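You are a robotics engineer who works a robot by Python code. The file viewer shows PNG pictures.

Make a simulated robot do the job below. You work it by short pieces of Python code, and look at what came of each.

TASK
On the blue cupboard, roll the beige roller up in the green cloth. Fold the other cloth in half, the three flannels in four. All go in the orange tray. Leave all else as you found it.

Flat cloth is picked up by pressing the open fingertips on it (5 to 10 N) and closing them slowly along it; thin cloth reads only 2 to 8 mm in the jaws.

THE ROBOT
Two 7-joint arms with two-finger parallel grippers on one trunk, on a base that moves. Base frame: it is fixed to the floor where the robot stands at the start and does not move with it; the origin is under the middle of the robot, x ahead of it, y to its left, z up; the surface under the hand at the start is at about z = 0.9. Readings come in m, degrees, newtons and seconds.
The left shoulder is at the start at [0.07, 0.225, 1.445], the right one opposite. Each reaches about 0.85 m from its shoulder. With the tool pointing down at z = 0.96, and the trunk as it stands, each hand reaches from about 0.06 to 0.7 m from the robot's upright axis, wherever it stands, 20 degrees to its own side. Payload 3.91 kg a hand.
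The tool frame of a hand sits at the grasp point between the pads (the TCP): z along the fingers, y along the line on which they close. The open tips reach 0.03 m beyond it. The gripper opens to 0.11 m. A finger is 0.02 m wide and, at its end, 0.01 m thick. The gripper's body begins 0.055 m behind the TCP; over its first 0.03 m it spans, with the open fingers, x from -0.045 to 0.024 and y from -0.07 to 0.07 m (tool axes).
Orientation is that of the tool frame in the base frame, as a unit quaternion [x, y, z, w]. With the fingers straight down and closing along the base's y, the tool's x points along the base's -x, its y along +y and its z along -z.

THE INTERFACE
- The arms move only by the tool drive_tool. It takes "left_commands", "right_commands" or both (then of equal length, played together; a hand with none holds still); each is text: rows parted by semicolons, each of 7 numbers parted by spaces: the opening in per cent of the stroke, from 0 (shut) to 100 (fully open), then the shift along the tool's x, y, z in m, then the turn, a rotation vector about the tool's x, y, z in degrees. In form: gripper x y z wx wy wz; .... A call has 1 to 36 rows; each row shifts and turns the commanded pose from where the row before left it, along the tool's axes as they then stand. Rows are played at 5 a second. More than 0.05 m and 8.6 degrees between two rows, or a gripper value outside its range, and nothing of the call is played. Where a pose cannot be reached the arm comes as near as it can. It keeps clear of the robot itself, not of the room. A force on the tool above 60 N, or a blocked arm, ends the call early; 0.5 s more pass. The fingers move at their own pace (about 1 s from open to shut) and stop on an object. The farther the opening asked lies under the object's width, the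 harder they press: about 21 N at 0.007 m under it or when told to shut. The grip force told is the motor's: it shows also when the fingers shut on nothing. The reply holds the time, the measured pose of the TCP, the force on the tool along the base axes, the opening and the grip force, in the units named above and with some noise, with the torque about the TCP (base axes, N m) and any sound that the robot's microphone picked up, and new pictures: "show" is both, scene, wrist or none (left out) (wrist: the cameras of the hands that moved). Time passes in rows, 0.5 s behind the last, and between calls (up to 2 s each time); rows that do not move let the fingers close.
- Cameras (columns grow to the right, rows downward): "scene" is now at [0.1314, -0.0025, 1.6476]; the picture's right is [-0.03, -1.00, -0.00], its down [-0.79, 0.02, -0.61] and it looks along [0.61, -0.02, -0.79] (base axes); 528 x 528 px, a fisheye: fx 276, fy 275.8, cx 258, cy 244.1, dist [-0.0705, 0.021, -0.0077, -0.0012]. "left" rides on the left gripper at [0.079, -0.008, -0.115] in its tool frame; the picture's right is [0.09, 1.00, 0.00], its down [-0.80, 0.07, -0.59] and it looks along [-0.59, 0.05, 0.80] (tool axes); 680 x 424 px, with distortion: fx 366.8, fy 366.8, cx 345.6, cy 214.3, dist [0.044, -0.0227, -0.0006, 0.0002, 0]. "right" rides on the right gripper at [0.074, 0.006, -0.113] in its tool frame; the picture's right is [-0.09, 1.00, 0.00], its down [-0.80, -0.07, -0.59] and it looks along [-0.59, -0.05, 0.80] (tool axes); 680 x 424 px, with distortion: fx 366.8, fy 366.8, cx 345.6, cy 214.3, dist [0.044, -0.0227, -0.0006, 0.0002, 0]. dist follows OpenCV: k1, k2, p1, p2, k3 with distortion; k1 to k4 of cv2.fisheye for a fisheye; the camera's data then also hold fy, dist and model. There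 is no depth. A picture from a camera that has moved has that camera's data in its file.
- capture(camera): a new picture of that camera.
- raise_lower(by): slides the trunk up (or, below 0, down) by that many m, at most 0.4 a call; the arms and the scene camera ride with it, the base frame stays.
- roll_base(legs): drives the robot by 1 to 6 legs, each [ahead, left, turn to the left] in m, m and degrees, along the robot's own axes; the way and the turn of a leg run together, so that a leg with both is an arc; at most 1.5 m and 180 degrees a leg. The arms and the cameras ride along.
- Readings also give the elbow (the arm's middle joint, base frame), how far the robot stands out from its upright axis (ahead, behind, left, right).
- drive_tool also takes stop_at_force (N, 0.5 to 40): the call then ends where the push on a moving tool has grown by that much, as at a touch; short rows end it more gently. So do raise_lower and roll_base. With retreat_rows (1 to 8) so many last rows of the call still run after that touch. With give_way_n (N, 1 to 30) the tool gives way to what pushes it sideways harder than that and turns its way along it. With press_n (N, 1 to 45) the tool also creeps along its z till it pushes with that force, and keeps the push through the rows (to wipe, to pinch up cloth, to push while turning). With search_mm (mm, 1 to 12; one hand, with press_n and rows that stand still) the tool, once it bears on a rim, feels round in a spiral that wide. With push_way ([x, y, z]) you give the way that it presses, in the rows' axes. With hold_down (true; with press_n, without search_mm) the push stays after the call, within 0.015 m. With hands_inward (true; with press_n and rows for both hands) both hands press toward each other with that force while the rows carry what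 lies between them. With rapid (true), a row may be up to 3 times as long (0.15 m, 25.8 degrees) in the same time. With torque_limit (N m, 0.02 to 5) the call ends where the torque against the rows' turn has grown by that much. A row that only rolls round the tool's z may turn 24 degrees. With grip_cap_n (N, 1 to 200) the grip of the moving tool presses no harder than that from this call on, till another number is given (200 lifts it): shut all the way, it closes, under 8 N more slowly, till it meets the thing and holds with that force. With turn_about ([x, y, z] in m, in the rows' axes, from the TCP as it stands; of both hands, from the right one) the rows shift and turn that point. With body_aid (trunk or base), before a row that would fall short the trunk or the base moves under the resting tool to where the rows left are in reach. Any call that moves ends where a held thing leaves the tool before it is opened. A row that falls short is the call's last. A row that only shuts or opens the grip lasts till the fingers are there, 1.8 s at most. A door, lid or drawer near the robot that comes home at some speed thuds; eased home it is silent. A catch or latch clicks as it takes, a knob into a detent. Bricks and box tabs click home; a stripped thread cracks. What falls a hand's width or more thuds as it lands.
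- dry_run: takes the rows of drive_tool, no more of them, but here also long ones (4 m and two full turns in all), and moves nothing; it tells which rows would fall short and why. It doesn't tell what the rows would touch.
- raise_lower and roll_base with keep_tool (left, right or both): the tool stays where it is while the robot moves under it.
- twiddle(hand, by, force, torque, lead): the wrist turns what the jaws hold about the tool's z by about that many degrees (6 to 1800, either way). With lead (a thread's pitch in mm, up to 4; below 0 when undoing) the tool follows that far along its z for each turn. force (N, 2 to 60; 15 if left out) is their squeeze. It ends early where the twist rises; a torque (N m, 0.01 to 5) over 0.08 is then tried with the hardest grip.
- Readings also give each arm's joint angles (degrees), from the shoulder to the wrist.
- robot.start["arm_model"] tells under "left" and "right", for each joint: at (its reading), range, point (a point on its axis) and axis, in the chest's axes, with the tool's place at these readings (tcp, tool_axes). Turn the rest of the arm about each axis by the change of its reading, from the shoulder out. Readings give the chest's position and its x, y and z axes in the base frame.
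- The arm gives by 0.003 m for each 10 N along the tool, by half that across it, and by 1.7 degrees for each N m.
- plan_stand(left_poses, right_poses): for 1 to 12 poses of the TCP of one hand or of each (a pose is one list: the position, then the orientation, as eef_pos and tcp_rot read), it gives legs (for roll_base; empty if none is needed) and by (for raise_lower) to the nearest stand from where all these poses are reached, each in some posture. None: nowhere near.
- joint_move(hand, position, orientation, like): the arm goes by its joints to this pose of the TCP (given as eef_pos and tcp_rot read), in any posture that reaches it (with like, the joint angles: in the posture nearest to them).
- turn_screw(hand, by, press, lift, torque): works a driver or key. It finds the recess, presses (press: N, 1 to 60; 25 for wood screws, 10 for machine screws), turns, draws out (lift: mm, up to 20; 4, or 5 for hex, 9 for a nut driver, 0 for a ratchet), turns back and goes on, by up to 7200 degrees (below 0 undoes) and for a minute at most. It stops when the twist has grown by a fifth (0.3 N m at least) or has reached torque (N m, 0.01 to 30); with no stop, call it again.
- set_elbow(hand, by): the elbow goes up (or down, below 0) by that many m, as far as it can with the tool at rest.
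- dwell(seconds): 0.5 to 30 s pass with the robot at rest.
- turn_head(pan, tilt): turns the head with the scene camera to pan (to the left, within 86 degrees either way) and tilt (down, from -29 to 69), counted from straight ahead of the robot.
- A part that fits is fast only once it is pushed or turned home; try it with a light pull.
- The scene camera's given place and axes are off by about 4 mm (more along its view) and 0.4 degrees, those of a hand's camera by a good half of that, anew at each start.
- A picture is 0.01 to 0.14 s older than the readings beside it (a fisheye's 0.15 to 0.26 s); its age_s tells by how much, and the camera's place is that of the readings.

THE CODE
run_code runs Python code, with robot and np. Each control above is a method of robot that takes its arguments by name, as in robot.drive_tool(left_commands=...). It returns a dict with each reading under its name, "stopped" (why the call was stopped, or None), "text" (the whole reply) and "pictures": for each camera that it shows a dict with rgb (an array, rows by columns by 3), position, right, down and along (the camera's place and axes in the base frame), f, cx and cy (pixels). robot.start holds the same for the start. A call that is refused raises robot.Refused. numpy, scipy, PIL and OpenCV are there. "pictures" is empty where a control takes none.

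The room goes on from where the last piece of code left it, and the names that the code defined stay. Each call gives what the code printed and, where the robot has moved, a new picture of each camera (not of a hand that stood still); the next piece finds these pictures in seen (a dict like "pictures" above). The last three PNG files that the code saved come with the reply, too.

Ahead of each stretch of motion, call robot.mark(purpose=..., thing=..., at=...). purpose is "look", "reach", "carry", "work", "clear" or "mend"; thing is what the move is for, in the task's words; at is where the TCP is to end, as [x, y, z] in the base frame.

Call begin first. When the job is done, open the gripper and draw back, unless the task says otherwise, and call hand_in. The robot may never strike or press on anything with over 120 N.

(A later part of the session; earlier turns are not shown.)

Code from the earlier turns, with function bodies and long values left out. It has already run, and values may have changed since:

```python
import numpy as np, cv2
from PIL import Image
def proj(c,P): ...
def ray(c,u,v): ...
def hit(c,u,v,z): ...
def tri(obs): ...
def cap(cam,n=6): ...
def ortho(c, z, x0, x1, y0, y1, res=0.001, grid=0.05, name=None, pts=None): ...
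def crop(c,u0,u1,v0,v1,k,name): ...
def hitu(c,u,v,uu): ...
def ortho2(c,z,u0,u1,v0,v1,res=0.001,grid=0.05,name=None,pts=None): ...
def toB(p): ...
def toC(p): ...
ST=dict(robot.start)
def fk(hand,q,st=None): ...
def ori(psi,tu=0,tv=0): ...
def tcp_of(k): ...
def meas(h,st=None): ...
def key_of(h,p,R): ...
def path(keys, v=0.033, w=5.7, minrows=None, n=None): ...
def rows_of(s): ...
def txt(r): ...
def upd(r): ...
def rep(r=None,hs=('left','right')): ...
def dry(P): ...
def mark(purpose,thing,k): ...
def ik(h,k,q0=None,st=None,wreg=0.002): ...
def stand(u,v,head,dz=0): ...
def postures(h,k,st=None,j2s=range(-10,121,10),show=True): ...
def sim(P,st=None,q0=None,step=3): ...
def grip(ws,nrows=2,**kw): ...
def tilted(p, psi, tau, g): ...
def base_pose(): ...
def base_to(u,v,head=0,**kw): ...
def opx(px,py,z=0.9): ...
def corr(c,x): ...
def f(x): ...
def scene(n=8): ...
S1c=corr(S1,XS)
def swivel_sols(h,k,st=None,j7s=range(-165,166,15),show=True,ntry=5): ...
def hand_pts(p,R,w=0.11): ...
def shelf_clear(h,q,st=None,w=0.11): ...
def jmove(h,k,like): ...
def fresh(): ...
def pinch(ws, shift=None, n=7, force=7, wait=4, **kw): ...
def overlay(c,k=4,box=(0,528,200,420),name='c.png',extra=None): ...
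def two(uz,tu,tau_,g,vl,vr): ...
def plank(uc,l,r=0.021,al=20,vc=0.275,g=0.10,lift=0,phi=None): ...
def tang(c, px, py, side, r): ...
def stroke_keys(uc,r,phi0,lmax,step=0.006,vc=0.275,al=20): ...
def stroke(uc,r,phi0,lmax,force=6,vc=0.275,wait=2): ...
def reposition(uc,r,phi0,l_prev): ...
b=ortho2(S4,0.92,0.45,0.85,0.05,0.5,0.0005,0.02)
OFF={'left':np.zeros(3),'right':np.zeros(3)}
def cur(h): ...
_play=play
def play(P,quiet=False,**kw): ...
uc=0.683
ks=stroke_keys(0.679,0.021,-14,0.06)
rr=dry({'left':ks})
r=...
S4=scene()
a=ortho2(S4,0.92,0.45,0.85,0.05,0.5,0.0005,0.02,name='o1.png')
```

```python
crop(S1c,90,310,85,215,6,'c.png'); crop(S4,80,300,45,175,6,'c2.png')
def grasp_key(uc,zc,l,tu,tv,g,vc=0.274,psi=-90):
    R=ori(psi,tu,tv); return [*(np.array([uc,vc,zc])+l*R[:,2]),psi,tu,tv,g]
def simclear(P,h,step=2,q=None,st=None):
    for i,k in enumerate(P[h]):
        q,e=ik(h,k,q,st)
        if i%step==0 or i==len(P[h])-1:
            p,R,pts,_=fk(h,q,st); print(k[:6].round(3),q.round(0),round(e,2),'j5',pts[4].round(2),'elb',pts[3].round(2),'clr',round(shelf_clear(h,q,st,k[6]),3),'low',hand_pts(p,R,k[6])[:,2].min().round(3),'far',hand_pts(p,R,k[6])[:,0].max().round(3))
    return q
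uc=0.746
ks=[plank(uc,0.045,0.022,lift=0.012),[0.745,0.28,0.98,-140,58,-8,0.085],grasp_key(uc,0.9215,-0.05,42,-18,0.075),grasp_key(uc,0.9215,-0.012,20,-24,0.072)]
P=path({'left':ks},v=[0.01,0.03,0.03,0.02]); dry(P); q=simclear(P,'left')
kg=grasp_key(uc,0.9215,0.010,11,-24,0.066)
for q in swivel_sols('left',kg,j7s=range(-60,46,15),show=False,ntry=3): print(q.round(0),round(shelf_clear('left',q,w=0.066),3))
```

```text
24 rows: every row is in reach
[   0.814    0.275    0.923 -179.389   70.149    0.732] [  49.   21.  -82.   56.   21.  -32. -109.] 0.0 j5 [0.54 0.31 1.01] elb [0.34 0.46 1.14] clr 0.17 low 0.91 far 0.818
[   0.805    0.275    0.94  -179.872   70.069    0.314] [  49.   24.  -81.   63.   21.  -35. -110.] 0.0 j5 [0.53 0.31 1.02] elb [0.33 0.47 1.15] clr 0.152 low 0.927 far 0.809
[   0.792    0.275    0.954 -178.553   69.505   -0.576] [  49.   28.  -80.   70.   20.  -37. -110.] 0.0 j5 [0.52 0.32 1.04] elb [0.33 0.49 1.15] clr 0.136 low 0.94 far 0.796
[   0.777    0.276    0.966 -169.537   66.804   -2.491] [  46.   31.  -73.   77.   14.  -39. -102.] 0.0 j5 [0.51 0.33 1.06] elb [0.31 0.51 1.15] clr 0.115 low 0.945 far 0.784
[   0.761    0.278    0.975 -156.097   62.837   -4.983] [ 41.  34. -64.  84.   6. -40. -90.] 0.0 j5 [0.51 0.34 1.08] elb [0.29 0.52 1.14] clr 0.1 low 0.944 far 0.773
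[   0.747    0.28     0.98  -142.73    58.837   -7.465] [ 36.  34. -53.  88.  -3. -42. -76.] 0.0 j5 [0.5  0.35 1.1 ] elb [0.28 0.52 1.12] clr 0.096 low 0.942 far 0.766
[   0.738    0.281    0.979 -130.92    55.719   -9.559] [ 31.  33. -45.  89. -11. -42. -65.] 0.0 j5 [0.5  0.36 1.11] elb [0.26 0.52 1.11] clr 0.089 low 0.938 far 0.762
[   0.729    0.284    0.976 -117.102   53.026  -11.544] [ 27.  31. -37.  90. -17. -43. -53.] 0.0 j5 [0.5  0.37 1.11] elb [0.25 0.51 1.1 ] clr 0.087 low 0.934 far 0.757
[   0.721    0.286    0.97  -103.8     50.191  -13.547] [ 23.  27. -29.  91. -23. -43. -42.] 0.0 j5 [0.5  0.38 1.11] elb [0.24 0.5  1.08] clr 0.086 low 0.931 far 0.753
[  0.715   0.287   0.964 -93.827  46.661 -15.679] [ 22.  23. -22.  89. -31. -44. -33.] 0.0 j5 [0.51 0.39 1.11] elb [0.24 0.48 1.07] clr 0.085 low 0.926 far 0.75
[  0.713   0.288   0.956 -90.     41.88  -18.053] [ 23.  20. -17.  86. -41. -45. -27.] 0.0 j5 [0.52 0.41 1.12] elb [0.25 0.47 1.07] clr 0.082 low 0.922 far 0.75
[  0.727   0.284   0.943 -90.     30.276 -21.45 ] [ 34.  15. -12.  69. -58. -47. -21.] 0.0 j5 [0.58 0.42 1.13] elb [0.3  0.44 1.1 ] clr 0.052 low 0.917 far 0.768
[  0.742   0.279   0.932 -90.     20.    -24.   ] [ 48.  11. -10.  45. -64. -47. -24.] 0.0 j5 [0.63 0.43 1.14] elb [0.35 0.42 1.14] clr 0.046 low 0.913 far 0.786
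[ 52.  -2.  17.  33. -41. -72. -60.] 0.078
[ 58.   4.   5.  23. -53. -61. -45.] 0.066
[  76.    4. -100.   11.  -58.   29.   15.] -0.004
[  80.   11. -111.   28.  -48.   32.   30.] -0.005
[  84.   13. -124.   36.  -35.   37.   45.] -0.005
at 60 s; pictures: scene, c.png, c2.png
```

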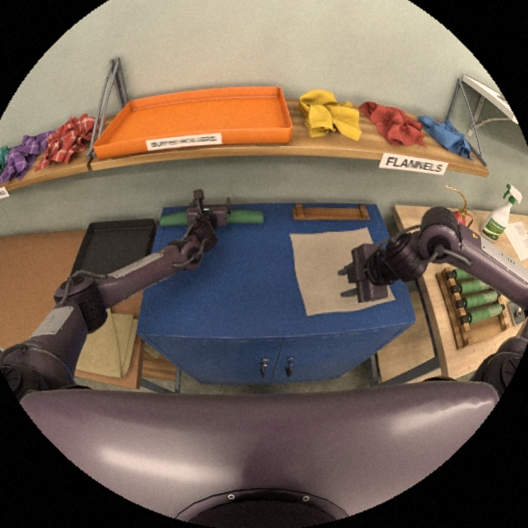

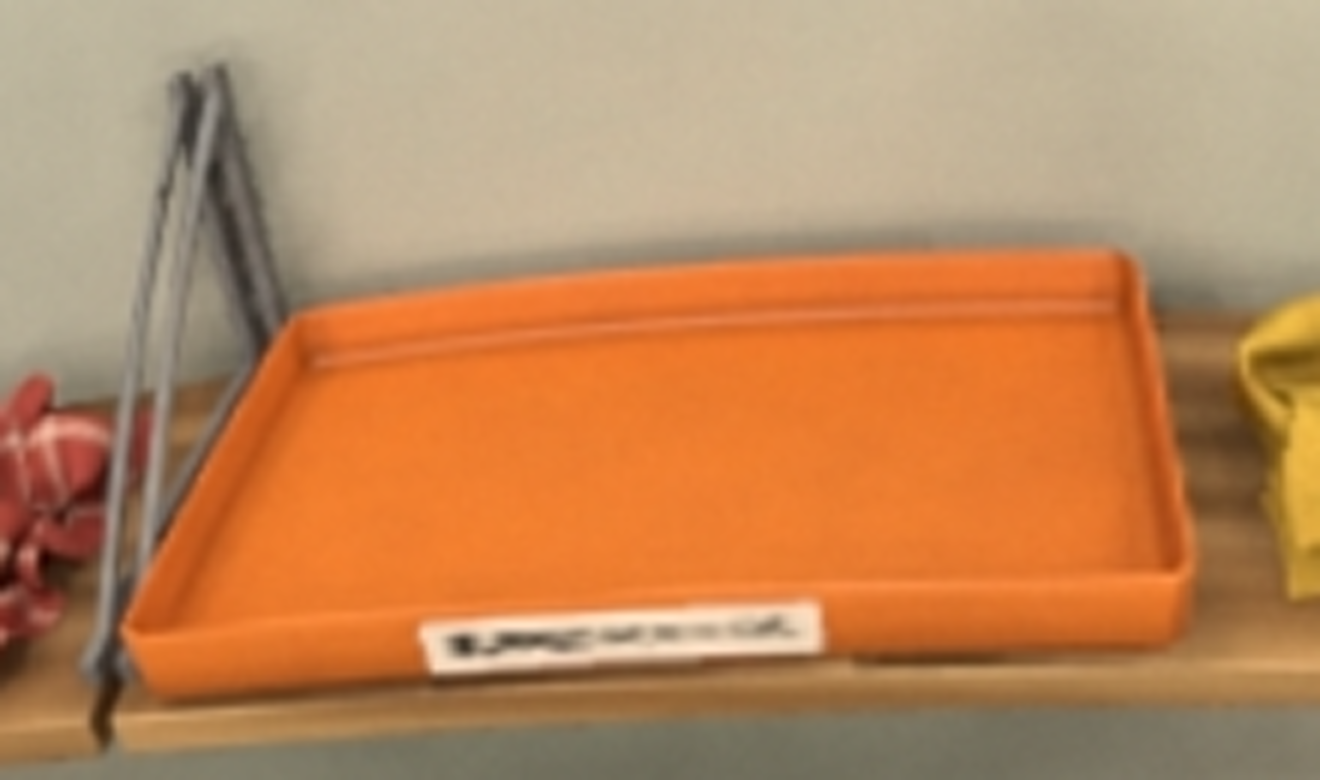

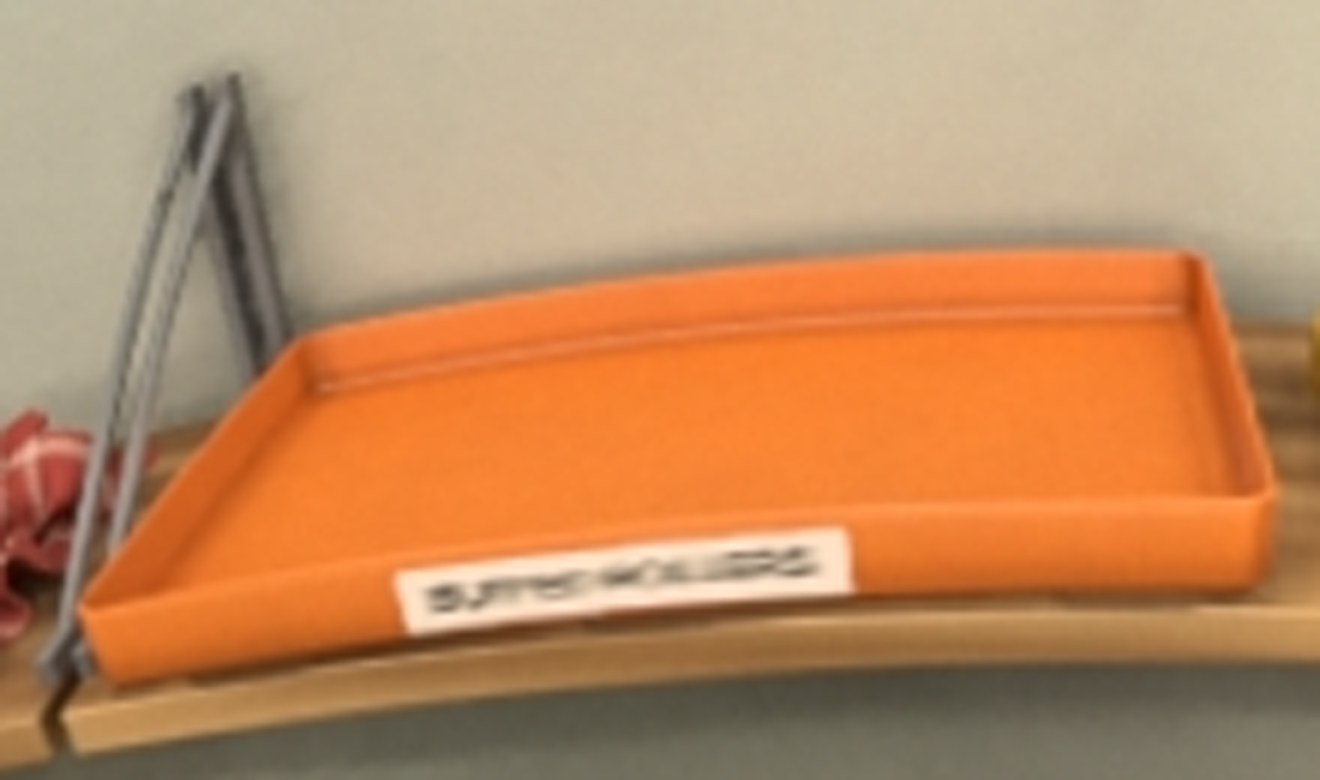

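```python
def c1(x,y): return (S1c,90+x/6-.5,85+y/6-.5)
def c2(x,y): return (S4,80+x/6-.5,45+y/6-.5)
for nm,a,b in [('rim NL',(125,632),(82,607)),('rim NR',(1190,568),(1275,490)),('rim FR',(1128,255),(1198,254)),('rim FL',(295,318),(303,340)),('brk top',(220,65),(233,76)),('brk bot',(122,672),(82,668))]:
    P_,e=tri([c1(*a),c2(*b)]); print(nm,toC(P_),e)
for tu_,tv_ in((18,-15),(18,-8),(18,-22),(14,-12)):
    kg=grasp_key(uc,0.9215,0.008,tu_,tv_,0.06); print(tu_,tv_,np.round(kg,3))
    for q in swivel_sols('left',kg,j7s=range(-75,46,15),show=False,ntry=3): print('  ',q.round(0),round(shelf_clear('left',q,w=0.06),3))
```

```text
rim NL [0.604  0.4533 1.2985] [array([ 0.6, -0.3]), array([-0.6,  0.3])]
rim NR [0.5991 0.0701 1.3032] [array([0.9, 0.1]), array([-1. , -0.1])]
rim FR [0.8289 0.0705 1.2983] [array([0.8, 0.1]), array([-0.8, -0. ])]
rim FL [0.8286 0.4545 1.2968] [array([ 0.6, -0.2]), array([-0.6,  0.2])]
brk top [0.8391 0.4657 1.4321] [array([ 0.4, -0.2]), array([-0.4,  0.2])]
brk bot [0.6208 0.4756 1.2643] [array([ 0.5, -0.3]), array([-0.5,  0.3])]
18 -15 [  0.748   0.272   0.914 -90.     18.    -15.      0.06 ]
   [ 40.  -7.   9.  54. -19. -75. -75.] 0.074
   [ 42.  -3.   6.  51. -33. -72. -60.] 0.072
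   [ 45.   1.  -0.  47. -45. -67. -45.] 0.065
   [ 49.   7. -12.  42. -55. -57. -30.] 0.052
   [ 56.  12. -30.  38. -61. -43. -15.] 0.034
   [ 63.  15. -53.  38. -62. -24.   0.] 0.018
   [ 71.  18. -78.  40. -58.  -7.  15.] 0.005
   [  79.   18. -101.   45.  -50.    7.   30.] -0.004
   [  87.   17. -121.   49.  -38.   17.   45.] -0.007
18 -8 [  0.748   0.273   0.914 -90.     18.     -8.      0.06 ]
   [ 40.  -6.  -0.  55. -12. -76. -75.] 0.067
   [ 41.  -2.  -3.  53. -26. -74. -60.] 0.065
   [ 45.   2.  -7.  49. -39. -70. -45.] 0.058
   [ 49.   6. -16.  44. -50. -63. -30.] 0.046
   [ 55.  10. -31.  40. -58. -51. -15.] 0.03
   [ 63.  13. -52.  38. -62. -34.   0.] 0.014
   [ 72.  15. -77.  39. -60. -15.  15.] -0.0
   [  80.   14. -101.   42.  -54.    1.   30.] -0.011
   [  87.   13. -121.   47.  -44.   13.   45.] -0.013
18 -22 [  0.748   0.271   0.914 -90.     18.    -22.      0.06 ]
   [ 41.  -8.  19.  51. -26. -75. -75.] 0.085
   [ 43.  -4.  14.  48. -40. -71. -60.] 0.083
   [ 46.   2.   6.  43. -51. -63. -45.] 0.075
   [ 50.   8.  -9.  38. -59. -51. -30.] 0.059
   [ 57.  13. -31.  35. -63. -33. -15.] 0.038
   [ 64.  17. -56.  36. -61. -14.   0.] 0.024
   [ 71.  20. -80.  41. -55.   3.  15.] 0.011
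   [  78.   21. -101.   46.  -45.   14.   30.] 0.004
   [  85.   20. -120.   50.  -32.   22.   45.] 0.002
14 -12 [  0.748   0.272   0.914 -90.     14.    -12.      0.06 ]
   [ 44.  -6.   6.  49. -16. -78. -75.] 0.065
   [ 46.  -3.   4.  46. -31. -75. -60.] 0.063
   [ 49.   1.  -2.  41. -44. -70. -45.] 0.056
   [ 55.   5. -13.  34. -55. -60. -30.] 0.043
   [ 62.   8. -33.  28. -62. -43. -15.] 0.023
   [ 70.   9. -60.  25. -65. -21.   0.] 0.002
   [ 75.  10. -85.  28. -62.  -1.  15.] -0.012
   [  81.   11. -106.   35.  -54.   13.   30.] -0.017
   [  87.   11. -124.   41.  -43.   23.   45.] -0.018
at 60 s; pictures: none, as the robot has not moved
```

```python
kg=grasp_key(uc,0.9215,0.008,18,-22,0.06)
ks=[plank(uc,0.045,0.022,lift=0.012),[0.74,0.28,0.98,-138,57,-8,0.085],grasp_key(uc,0.9215,-0.052,40,-18,0.075),grasp_key(uc,0.9215,-0.032,30,-21,0.07)]
P=path({'left':ks},v=[0.01,0.03,0.03,0.02]); rr=dry(P)
mark('reach','beige roller in the green cloth',kg)
if 'every row' in rr['text']: r=play(P)
print(shelf_clear('left',ST['left_joint angles'],w=0.07))
L2=cap('left',3); S4=scene()
a=ortho2(S4,0.9215,0.62,0.85,0.05,0.5,0.0005,0.02); b=ortho2(L2,0.9215,0.62,0.85,0.05,0.5,0.0005,0.02); Image.fromarray(np.hstack([a,b])).save('o1.png')
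```

```text
22 rows: every row is in reach
left tip [  0.7302   0.2857   0.9441 -90.1946  29.9918 -21.3496] w 0.0699 gf 0.1 F [ 0.1  2.2 -5. ] q [34.9, 15.9, -12.6, 69.3, -59.0, -46.5, -19.7] elb [0.301 0.448 1.099]
t 65.1 stopped: None
  > left joints allow a turn about the tool's z of: [230.0, -120.0]
  > stops so far: 1, the hardest at 84 N
0.04632902106987281
at 65 s; pictures: scene, left, o1.png
```

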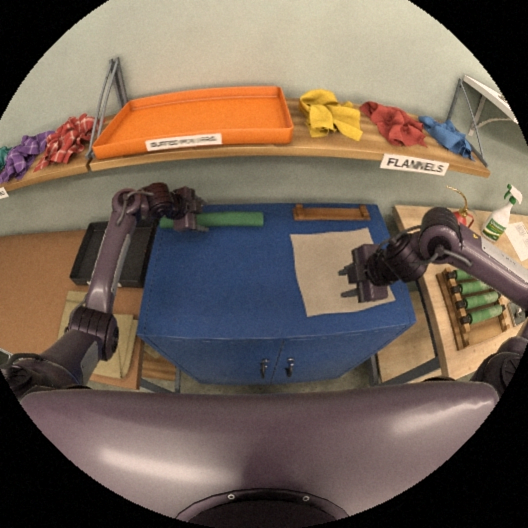

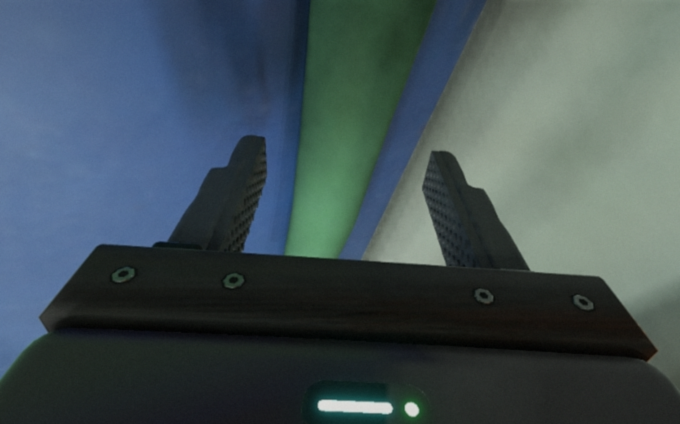

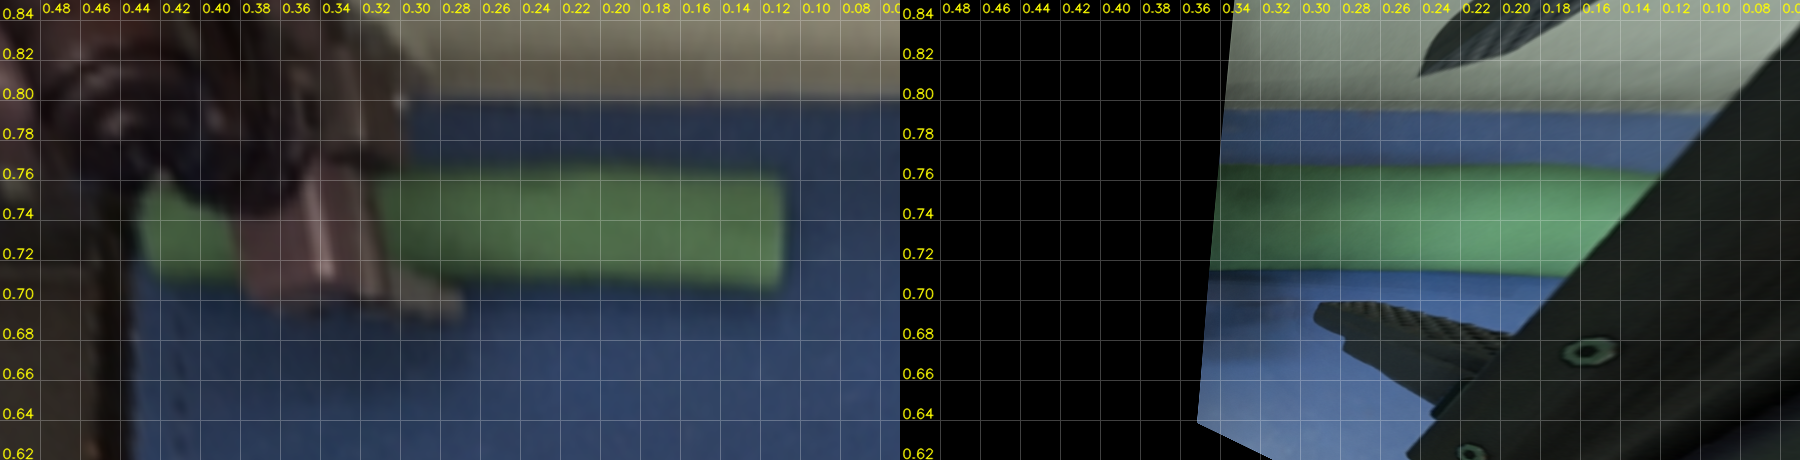

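```python
uc=0.739
kg=grasp_key(uc,0.9215,0.0085,18,-22,0.062)
P=path({'left':[grasp_key(uc,0.9215,-0.012,22,-22,0.066),kg]},v=0.012); rr=dry(P); simclear(P,'left')
if 'every row' in rr['text']:
    r=play(P); print(shelf_clear('left',ST['left_joint angles'],w=0.06))
    if not r['stopped']: r=grip({'left':0.0},1)
```

```text
4 rows: every row is in reach
[  0.73    0.286   0.944 -90.195  29.992 -21.35 ] [ 36.  16. -13.  68. -58. -46. -20.] 0.0 j5 [0.59 0.43 1.13] elb [0.3  0.45 1.1 ] clr 0.048 low 0.919 far 0.77
[  0.735   0.278   0.93  -90.     21.488 -22.   ] [ 44.  12. -12.  52. -64. -48. -20.] 0.0 j5 [0.62 0.42 1.14] elb [0.34 0.43 1.13] clr 0.046 low 0.911 far 0.776
[  0.742   0.271   0.914 -90.     18.    -22.   ] [ 49.  10. -13.  41. -62. -48. -24.] 0.0 j5 [0.64 0.42 1.13] elb [0.36 0.42 1.15] clr 0.055 low 0.898 far 0.784
left tip [  0.7421   0.2713   0.9161 -90.2829  17.5782 -21.663 ] w 0.0656 gf 0.0 F [-0.7  4.1  0.9] q [49.3, 10.3, -13.8, 43.0, -63.6, -48.0, -22.1] elb [0.356 0.42  1.147]
t 66.8 stopped: None
  > left joints allow a turn about the tool's z of: [240.0, -190.0]
  > stops so far: 1, the hardest at 84 N
0.04952466619886268
left tip [  0.7427   0.2704   0.9153 -90.1051  18.1022 -21.8471] w 0.0401 gf 20.9 F [ 3.3  1.1 -0.9] q [48.7, 10.4, -13.9, 43.8, -63.2, -47.6, -22.0] elb [0.354 0.42  1.145]
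t 67.7 stopped: None
  > left joints allow a turn about the tool's z of: [240.0, -190.0]
  > stops so far: 1, the hardest at 84 N
at 68 s; pictures: scene, left
```

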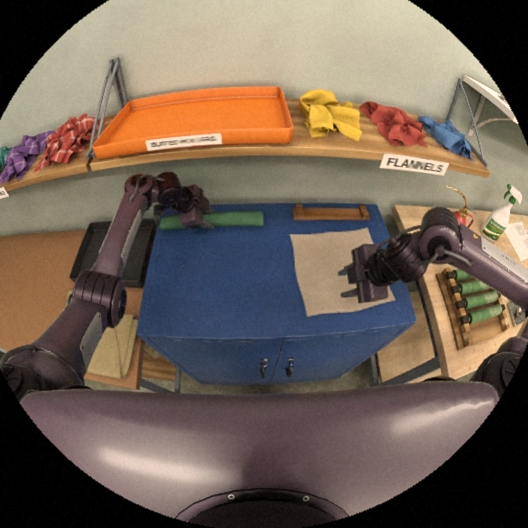

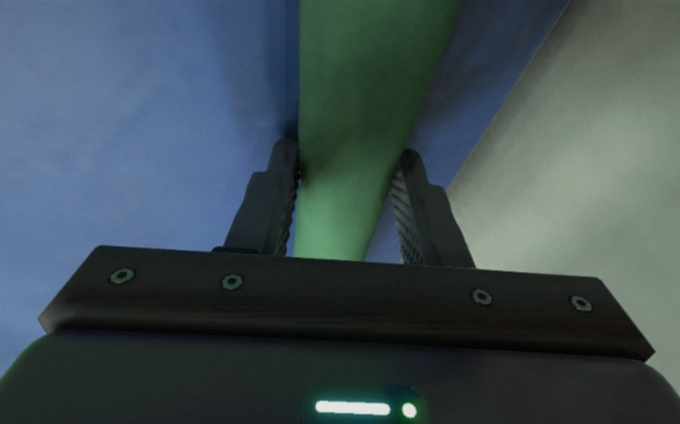

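```python
def rk(u,z,v=0.271,tu=18,tv=-22,g=0.0): return [u,v,z,-90,tu,tv,g]
mark('carry','beige roller in the green cloth',rk(0.787,1.283,0.258))
P=path({'left':[rk(0.73,0.93),rk(0.62,0.95),rk(0.51,0.985)]},v=[0.01,0.025,0.025]); rr=dry(P); q=simclear(P,'left')
if 'every row' in rr['text']: r=play(P)
P=path({'left':[rk(0.485,1.10),rk(0.485,1.28,0.265),rk(0.53,1.375,0.26),rk(0.66,1.365,0.258),rk(0.70,1.32,0.258),rk(0.77,1.293,0.258),rk(0.787,1.283,0.258)]}); dry(P); q=simclear(P,'left')
```

```text
12 rows: every row is in reach
[  0.743   0.27    0.915 -90.105  18.102 -21.847] [ 50.  10. -14.  41. -62. -47. -23.] 0.0 j5 [0.64 0.42 1.13] elb [0.36 0.42 1.15] clr 0.053 low 0.909 far 0.785
[  0.731   0.271   0.929 -90.001  18.001 -21.999] [ 48.  11. -13.  48. -67. -49. -18.] 0.0 j5 [0.64 0.42 1.14] elb [0.35 0.42 1.14] clr 0.041 low 0.923 far 0.773
[  0.697   0.271   0.938 -90.     18.    -22.   ] [ 41.  12. -10.  60. -75. -52.  -9.] 0.0 j5 [0.61 0.42 1.15] elb [0.33 0.43 1.12] clr 0.034 low 0.931 far 0.739
[  0.644   0.271   0.946 -90.     18.    -22.   ] [ 33.  16. -11.  77. -84. -50.   4.] 0.0 j5 [0.57 0.42 1.16] elb [0.29 0.45 1.09] clr 0.027 low 0.939 far 0.686
[  0.595   0.271   0.957 -90.     18.    -22.   ] [ 30.  28. -22.  92. -84. -39.  20.] 0.0 j5 [0.53 0.42 1.19] elb [0.27 0.5  1.1 ] clr 0.04 low 0.95 far 0.637
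[  0.543   0.271   0.974 -90.     18.    -22.   ] [ 28.  38. -26. 107. -84. -34.  32.] 0.0 j5 [0.48 0.41 1.22] elb [0.25 0.55 1.12] clr 0.065 low 0.967 far 0.585
[  0.51    0.271   0.985 -90.     18.    -22.   ] [ 26.  43. -27. 116. -84. -31.  38.] 0.0 j5 [0.45 0.41 1.23] elb [0.24 0.57 1.13] clr 0.089 low 0.978 far 0.552
left tip [  0.5094   0.2722   0.9856 -89.7716  17.5796 -22.004 ] w 0.0398 gf 20.0 F [ -0.9   0.4 -11.2] q [31.9, 49.2, -35.9, 117.7, -78.2, -26.7, 41.4] elb [0.241 0.59  1.16 ]
t 70.6 stopped: None
  > left joints allow a turn about the tool's z of: [220.0, -130.0]
  > stops so far: 1, the hardest at 84 N
21 rows: every row is in reach
[  0.509   0.272   0.986 -89.772  17.58  -22.004] [ 32.  49. -36. 117. -78. -27.  41.] 0.0 j5 [0.45 0.4  1.24] elb [0.24 0.59 1.16] clr 0.089 low 0.979 far 0.552
[  0.494   0.272   1.044 -89.919  17.852 -22.001] [ 43.  53. -39. 124. -84. -19.  53.] 0.0 j5 [0.43 0.39 1.3 ] elb [0.26 0.6  1.2 ] clr 0.087 low 1.037 far 0.536
[  0.485   0.271   1.115 -90.     18.    -22.   ] [ 67.  58. -52. 129. -84.  -6.  65.] 0.0 j5 [0.4  0.38 1.37] elb [0.28 0.62 1.27] clr 0.071 low 1.108 far 0.527
[  0.485   0.269   1.181 -90.     18.    -22.   ] [ 89.  59. -63. 128. -84.   7.  71.] 0.0 j5 [0.39 0.37 1.44] elb [0.29 0.62 1.33] clr 0.065 low 1.175 far 0.527
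[  0.485   0.266   1.247 -90.     18.    -22.   ] [109.  58. -73. 124. -84.  18.  74.] 0.0 j5 [0.38 0.37 1.5 ] elb [0.28 0.61 1.39] clr 0.096 low 1.241 far 0.527
[  0.491   0.263   1.316 -90.     18.    -22.   ] [127.  53. -83. 116. -84.  28.  73.] 0.0 j5 [0.37 0.36 1.56] elb [0.27 0.6  1.44] clr 0.105 low 1.309 far 0.533
[  0.526   0.26    1.374 -90.     18.    -22.   ] [138.  45. -93. 100. -84.  35.  66.] 0.0 j5 [0.4  0.35 1.62] elb [0.27 0.57 1.49] clr 0.124 low 1.367 far 0.568
[  0.584   0.259   1.373 -90.     18.    -22.   ] [135.  38. -98.  87. -82.  34.  58.] 0.0 j5 [0.46 0.34 1.62] elb [0.3  0.54 1.5 ] clr 0.105 low 1.366 far 0.627
[  0.655   0.258   1.366 -90.     18.    -22.   ] [ 132.   27. -104.   67.  -79.   37.   48.] 0.0 j5 [0.54 0.33 1.61] elb [0.33 0.49 1.51] clr 0.096 low 1.359 far 0.697
[  0.7     0.258   1.32  -90.     18.    -22.   ] [ 126.   24. -108.   60.  -74.   36.   45.] 0.0 j5 [0.58 0.33 1.57] elb [0.35 0.47 1.49] clr 0.051 low 1.314 far 0.742
[  0.762   0.258   1.297 -90.     18.    -22.   ] [ 121.    9. -123.   36.  -67.   51.   39.] 0.0 j5 [0.64 0.31 1.54] elb [0.38 0.4  1.47] clr 0.027 low 1.29 far 0.804
[  0.787   0.258   1.283 -90.     18.    -22.   ] [ 118.    3. -134.   27.  -57.   61.   45.] 0.0 j5 [0.66 0.31 1.51] elb [0.39 0.37 1.45] clr 0.013 low 1.276 far 0.829
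at 71 s; pictures: scene, left
```

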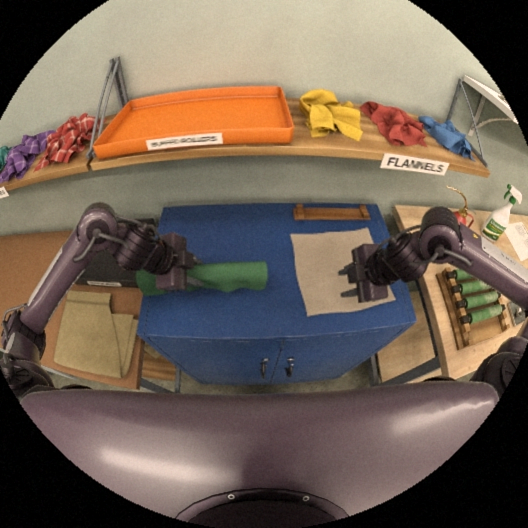

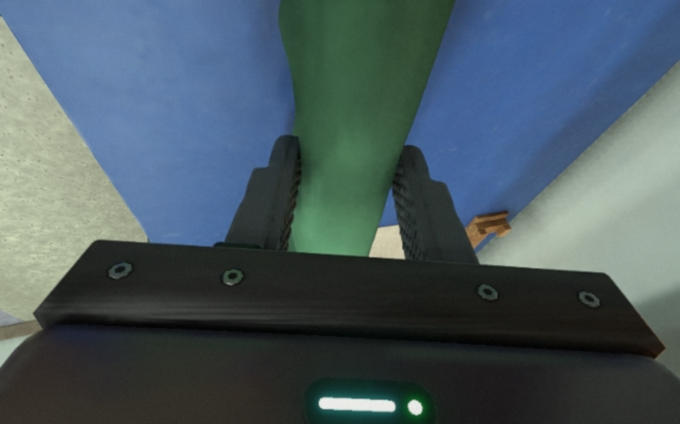

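```python
r=robot.raise_lower(by=0.12); upd(r); rep(r)
P=path({'left':[rk(0.50,1.27,0.265),rk(0.53,1.37,0.26),rk(0.62,1.375,0.258),rk(0.685,1.355,0.258)]},v=0.028); rr=dry(P); q=simclear(P,'left')
if 'every row' in rr['text'] and not r['stopped']: r=play(P)
S4=scene(); crop(S4,90,330,70,215,6,'c.png');
```

```text
left tip [  0.5095   0.2727   1.1036 -89.7716  17.5061 -21.9204] w 0.0398 gf 20.3 F [ -0.    1.9 -12.7] q [32.1, 49.5, -36.1, 117.9, -78.1, -26.5, 41.6] elb [0.24  0.591 1.28 ]
right tip [ 0.4683 -0.0586  1.1075 94.7891 17.9902 13.8885] w 0.0398 gf 0.0 F [ 0.7 -2.  -5.7] q [63.5, 74.5, -75.4, 129.7, -62.7, -17.8, 42.9] elb [ 0.21  -0.364  1.404]
t 72.9 stopped: None
  > stops so far: 1, the hardest at 84 N
16 rows: every row is in reach
[  0.51    0.273   1.104 -89.772  17.506 -21.92 ] [ 33.  49. -36. 117. -78. -27.  41.] 0.0 j5 [0.45 0.4  1.35] elb [0.24 0.59 1.28] clr 0.051 low 1.097 far 0.553
[  0.507   0.271   1.145 -89.844  17.663 -21.946] [ 40.  50. -37. 120. -84. -22.  49.] 0.0 j5 [0.44 0.4  1.4 ] elb [0.26 0.59 1.3 ] clr 0.044 low 1.138 far 0.549
[  0.502   0.268   1.205 -89.943  17.877 -21.98 ] [ 59.  55. -48. 124. -84. -12.  60.] 0.0 j5 [0.43 0.38 1.46] elb [0.28 0.61 1.36] clr 0.055 low 1.198 far 0.545
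[  0.5     0.265   1.264 -89.999  17.999 -22.   ] [ 78.  57. -59. 126. -84.  -1.  67.] 0.0 j5 [0.41 0.37 1.52] elb [0.3  0.61 1.42] clr 0.082 low 1.258 far 0.542
[  0.508   0.263   1.326 -90.     18.    -22.   ] [ 97.  56. -68. 122. -84.  10.  70.] 0.0 j5 [0.41 0.37 1.58] elb [0.3  0.61 1.47] clr 0.097 low 1.32 far 0.55
[  0.529   0.26    1.37  -90.     18.    -22.   ] [108.  52. -75. 114. -84.  16.  68.] 0.0 j5 [0.42 0.36 1.62] elb [0.31 0.6  1.51] clr 0.119 low 1.363 far 0.571
[  0.576   0.259   1.374 -90.     18.    -22.   ] [109.  47. -78. 102. -83.  14.  62.] 0.0 j5 [0.47 0.36 1.63] elb [0.33 0.58 1.52] clr 0.107 low 1.367 far 0.618
[  0.635   0.258   1.373 -90.     18.    -22.   ] [109.  40. -82.  87. -82.  14.  53.] 0.0 j5 [0.53 0.35 1.63] elb [0.35 0.55 1.53] clr 0.103 low 1.366 far 0.678
[  0.685   0.258   1.355 -90.     18.    -22.   ] [108.  33. -86.  73. -79.  15.  45.] 0.0 j5 [0.58 0.35 1.61] elb [0.37 0.52 1.52] clr 0.085 low 1.348 far 0.727
left tip [  0.6852   0.2563   1.3564 -90.2719  17.824  -21.9433] w 0.0398 gf 19.7 F [  0.5   2.3 -12.5] q [118.3, 34.2, -102.5, 78.3, -68.2, 24.1, 51.7] elb [0.349 0.522 1.564]
t 77.6 stopped: None
  > left joints allow a turn about the tool's z of: [250.0, -130.0]
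  > stops so far: 1, the hardest at 84 N
at 78 s; pictures: scene, right, left, c.png
```

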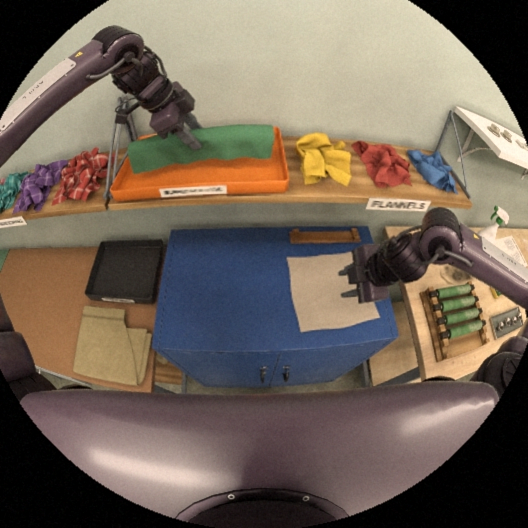

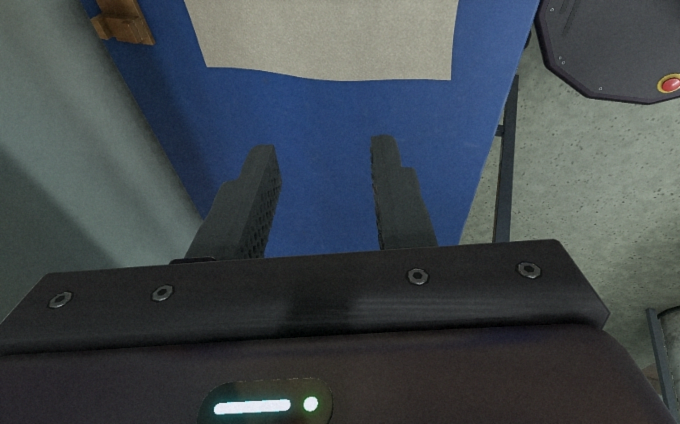

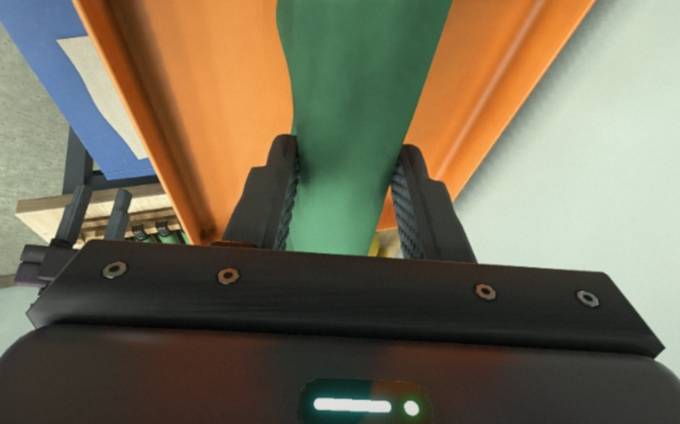

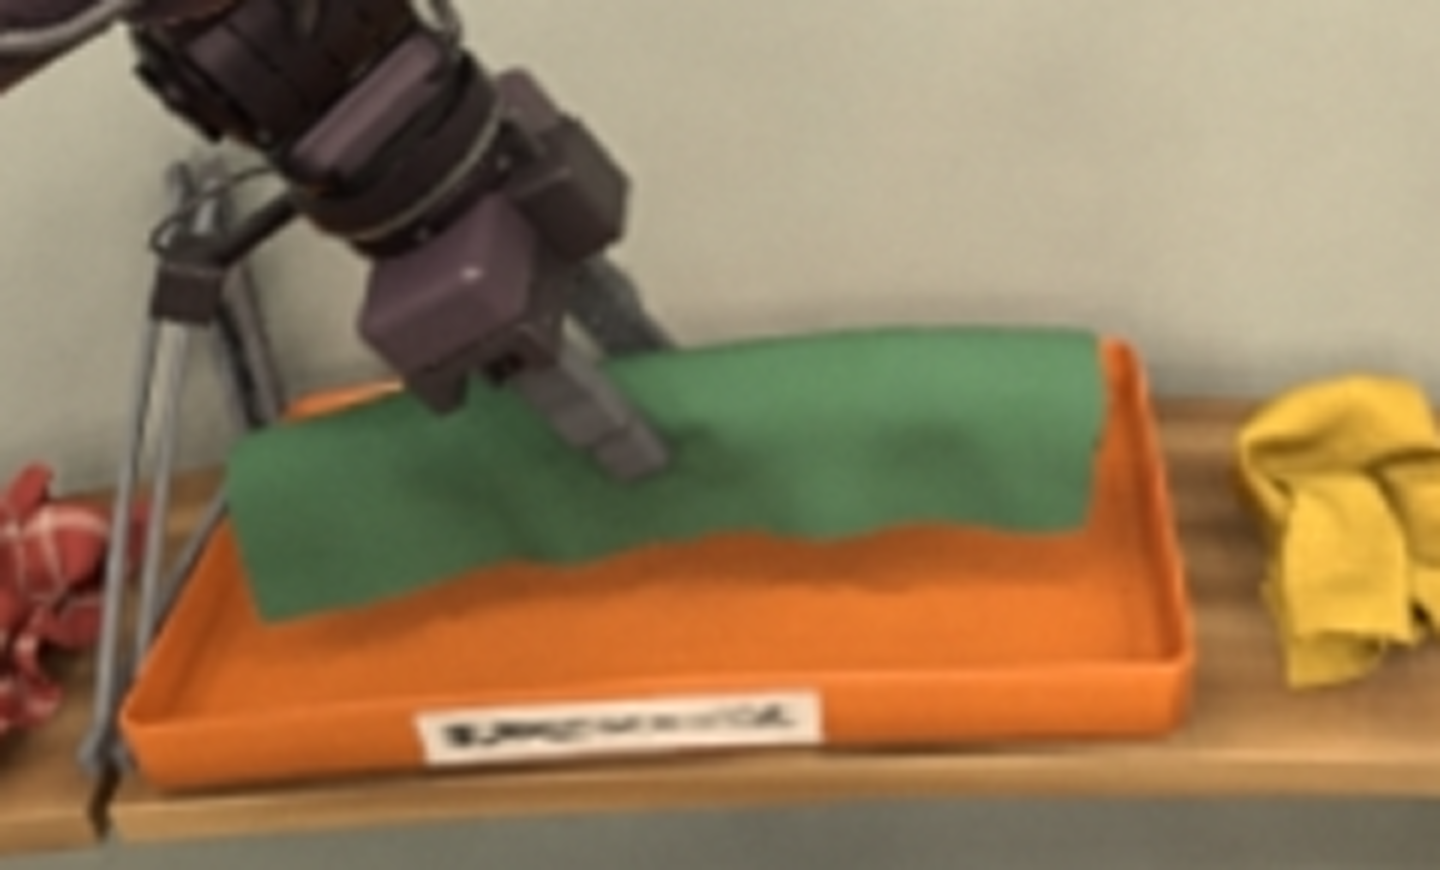

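```python
print([toC(hitu(S4,90+x/6-.5,70+y/6-.5,0.683)) for x,y in((228,480),(1105,380))],[toC(hitu(S4,90+x/6-.5,70+y/6-.5,0.70)) for x,y in((265,620),(1087,528))])
P=path({'left':[rk(0.715,1.324,0.257),rk(0.76,1.299,0.257),rk(0.786,1.291,0.257)]},v=0.016); rr=dry(P); q=simclear(P,'left')
if 'every row' in rr['text']:
    r=play(P)
    if not r['stopped']: r=play(path({'left':[rk(0.788,1.276,0.257)]},v=0.003),stop_at_force=7)
S4=scene(); crop(S4,90,330,70,215,6,'c.png');
```

```text
[array([0.683 , 0.4187, 1.3477]), array([0.683 , 0.0929, 1.3613])] [array([0.7   , 0.4327, 1.2659]), array([0.7   , 0.0958, 1.2852])]
8 rows: every row is in reach
[  0.685   0.256   1.356 -90.272  17.824 -21.943] [ 118.   33. -103.   77.  -68.   24.   51.] 0.0 j5 [0.57 0.34 1.61] elb [0.35 0.52 1.56] clr 0.087 low 1.35 far 0.728
[  0.704   0.257   1.334 -90.051  17.967 -21.989] [ 115.   31. -104.   73.  -65.   24.   49.] 0.0 j5 [0.59 0.34 1.59] elb [0.36 0.51 1.55] clr 0.064 low 1.327 far 0.747
[  0.729   0.257   1.314 -90.     18.    -22.   ] [ 113.   28. -106.   66.  -63.   25.   47.] 0.0 j5 [0.62 0.34 1.57] elb [0.38 0.49 1.55] clr 0.045 low 1.308 far 0.772
[  0.757   0.257   1.3   -90.     18.    -22.   ] [ 110.   22. -109.   56.  -61.   29.   43.] 0.0 j5 [0.65 0.34 1.55] elb [0.39 0.47 1.54] clr 0.031 low 1.294 far 0.799
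[  0.786   0.257   1.291 -90.     18.    -22.   ] [ 108.   14. -114.   42.  -59.   36.   40.] 0.0 j5 [0.67 0.33 1.54] elb [0.4  0.43 1.53] clr 0.021 low 1.284 far 0.828
left tip [  0.7855   0.2572   1.2921 -89.8492  18.3806 -22.0694] w 0.0398 gf 20.3 F [  0.7   1.6 -11.8] q [108.2, 16.8, -110.4, 45.1, -61.3, 31.8, 39.3] elb [0.399 0.439 1.53 ]
t 80.9 stopped: None
  > left joints allow a turn about the tool's z of: [240.0, -160.0]
  > stops so far: 1, the hardest at 84 N
left tip [  0.7851   0.2569   1.2897 -89.8492  18.3075 -21.9859] w 0.0398 gf 19.7 F [ 0.2 -0.6 -6.2] q [108.0, 16.7, -110.3, 44.9, -61.3, 31.7, 39.1] elb [0.399 0.439 1.529]
t 82.2 stopped: stopped in row 4 (left hand): the force on the tool changed by as much as was asked; the commanded pose now lies on the row's line, as far along as the tool got
  > left joints allow a turn about the tool's z of: [240.0, -160.0]
  > stops so far: 1, the hardest at 84 N
  > stopped in row 4 (left hand): the force on the tool changed by as much as was asked; the commanded pose now lies on the row's line, as far along as the tool got
at 82 s; pictures: scene, left, c.png
```

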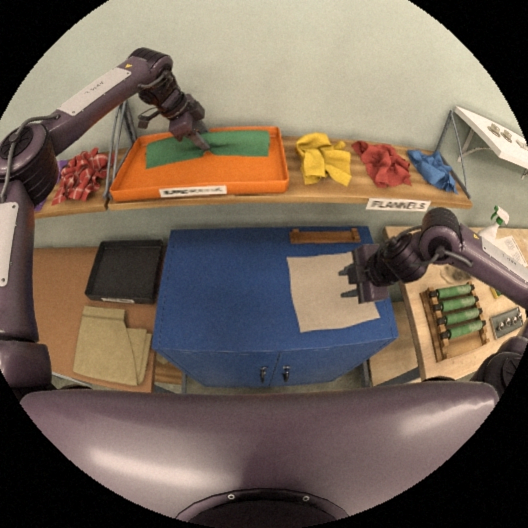

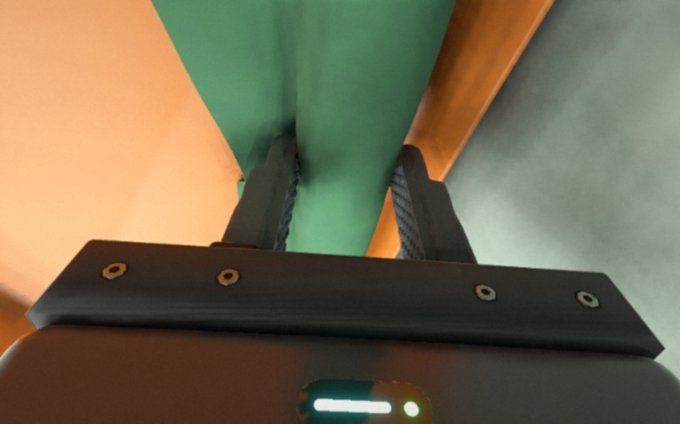

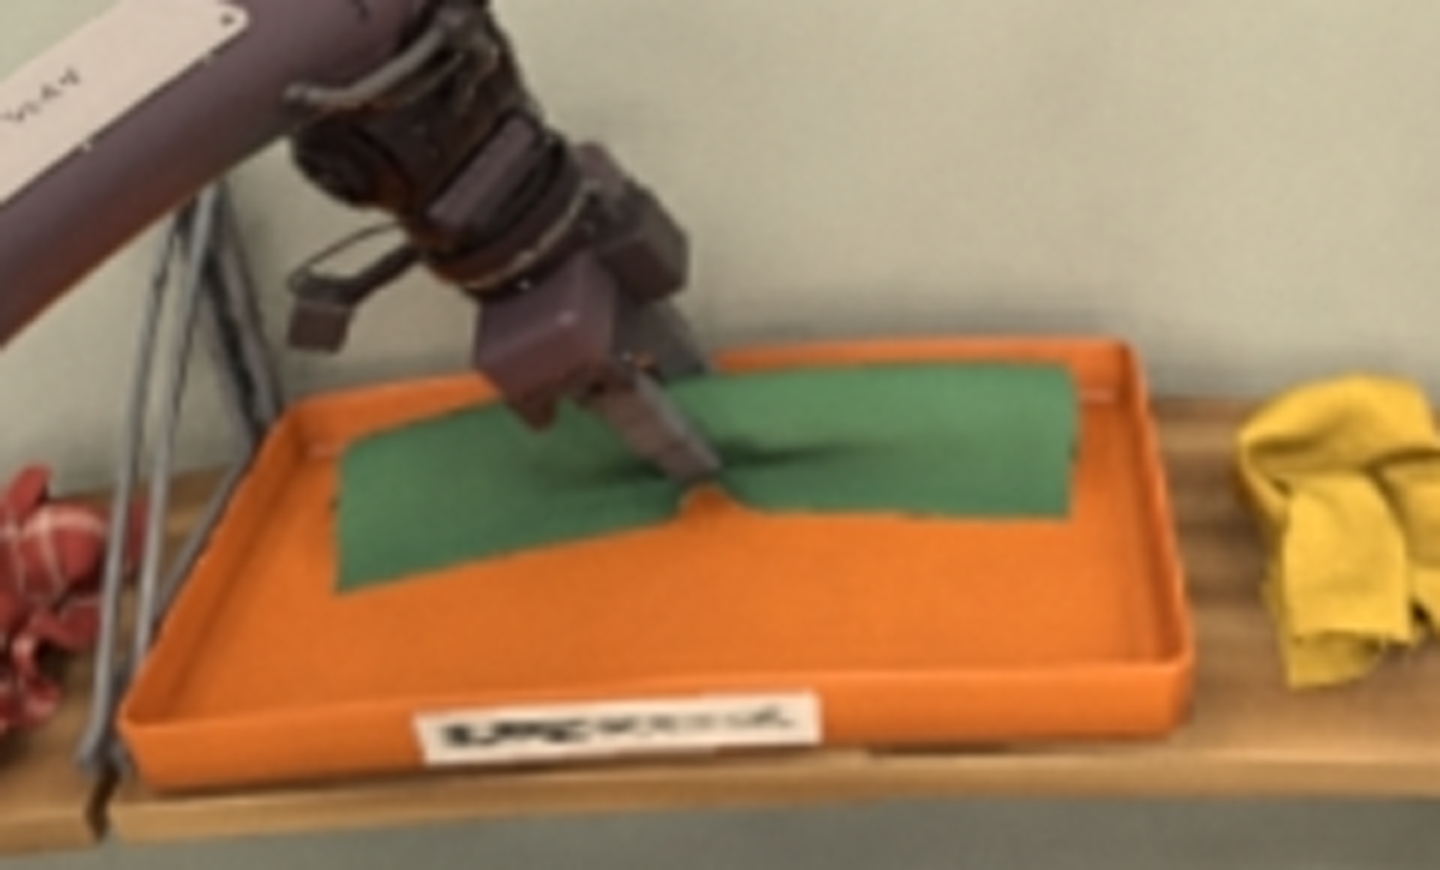

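```python
def ck(u,z,tu=18,g=0.0,tv=-21): return grasp_key(u,z,0.0065,tu,tv,g,vc=0.261)
mark('mend','beige roller in the green cloth',ck(0.738,1.294))
P=path({'left':[ck(0.792,1.322,23),ck(0.797,1.352,26)]},v=0.014); rr=dry(P); q=simclear(P,'left',1)
if 'every row' in rr['text']: r=play(P)
S4=scene(); crop(S4,90,330,70,215,6,'c.png');
```

```text
5 rows: every row is in reach
[  0.785   0.257   1.29  -89.849  18.307 -21.986] [ 107.   15. -111.   42.  -61.   33.   39.] 0.0 j5 [0.67 0.33 1.54] elb [0.41 0.43 1.53] clr 0.02 low 1.283 far 0.827
[  0.789   0.258   1.299 -89.917  20.071 -21.541] [ 108.   16. -111.   44.  -61.   31.   39.] 0.0 j5 [0.67 0.33 1.55] elb [0.4  0.43 1.53] clr 0.029 low 1.292 far 0.828
[  0.793   0.259   1.312 -89.991  22.335 -21.057] [ 109.   17. -110.   46.  -60.   29.   40.] 0.0 j5 [0.66 0.33 1.56] elb [0.4  0.44 1.54] clr 0.042 low 1.305 far 0.828
[  0.796   0.259   1.324 -90.     23.909 -21.   ] [ 110.   17. -109.   46.  -60.   28.   40.] 0.0 j5 [0.66 0.33 1.57] elb [0.4  0.44 1.54] clr 0.054 low 1.317 far 0.828
[  0.798   0.259   1.338 -90.     25.233 -21.   ] [ 111.   18. -109.   47.  -60.   27.   40.] 0.0 j5 [0.66 0.33 1.58] elb [0.4  0.44 1.54] clr 0.067 low 1.33 far 0.828
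[  0.8     0.259   1.347 -90.     26.    -21.   ] [ 112.   18. -109.   47.  -60.   27.   40.] 0.0 j5 [0.65 0.33 1.59] elb [0.39 0.44 1.55] clr 0.076 low 1.339 far 0.828
left tip [  0.8      0.2589   1.3466 -90.0144  25.6427 -21.2699] w 0.0398 gf 20.4 F [ -0.7  -0.6 -10.8] q [112.2, 18.9, -107.5, 48.4, -60.6, 26.2, 40.1] elb [0.39  0.449 1.549]
t 83.8 stopped: None
  > left joints allow a turn about the tool's z of: [240.0, -160.0]
  > stops so far: 1, the hardest at 84 N
at 85 s; pictures: scene, left, c.png
```

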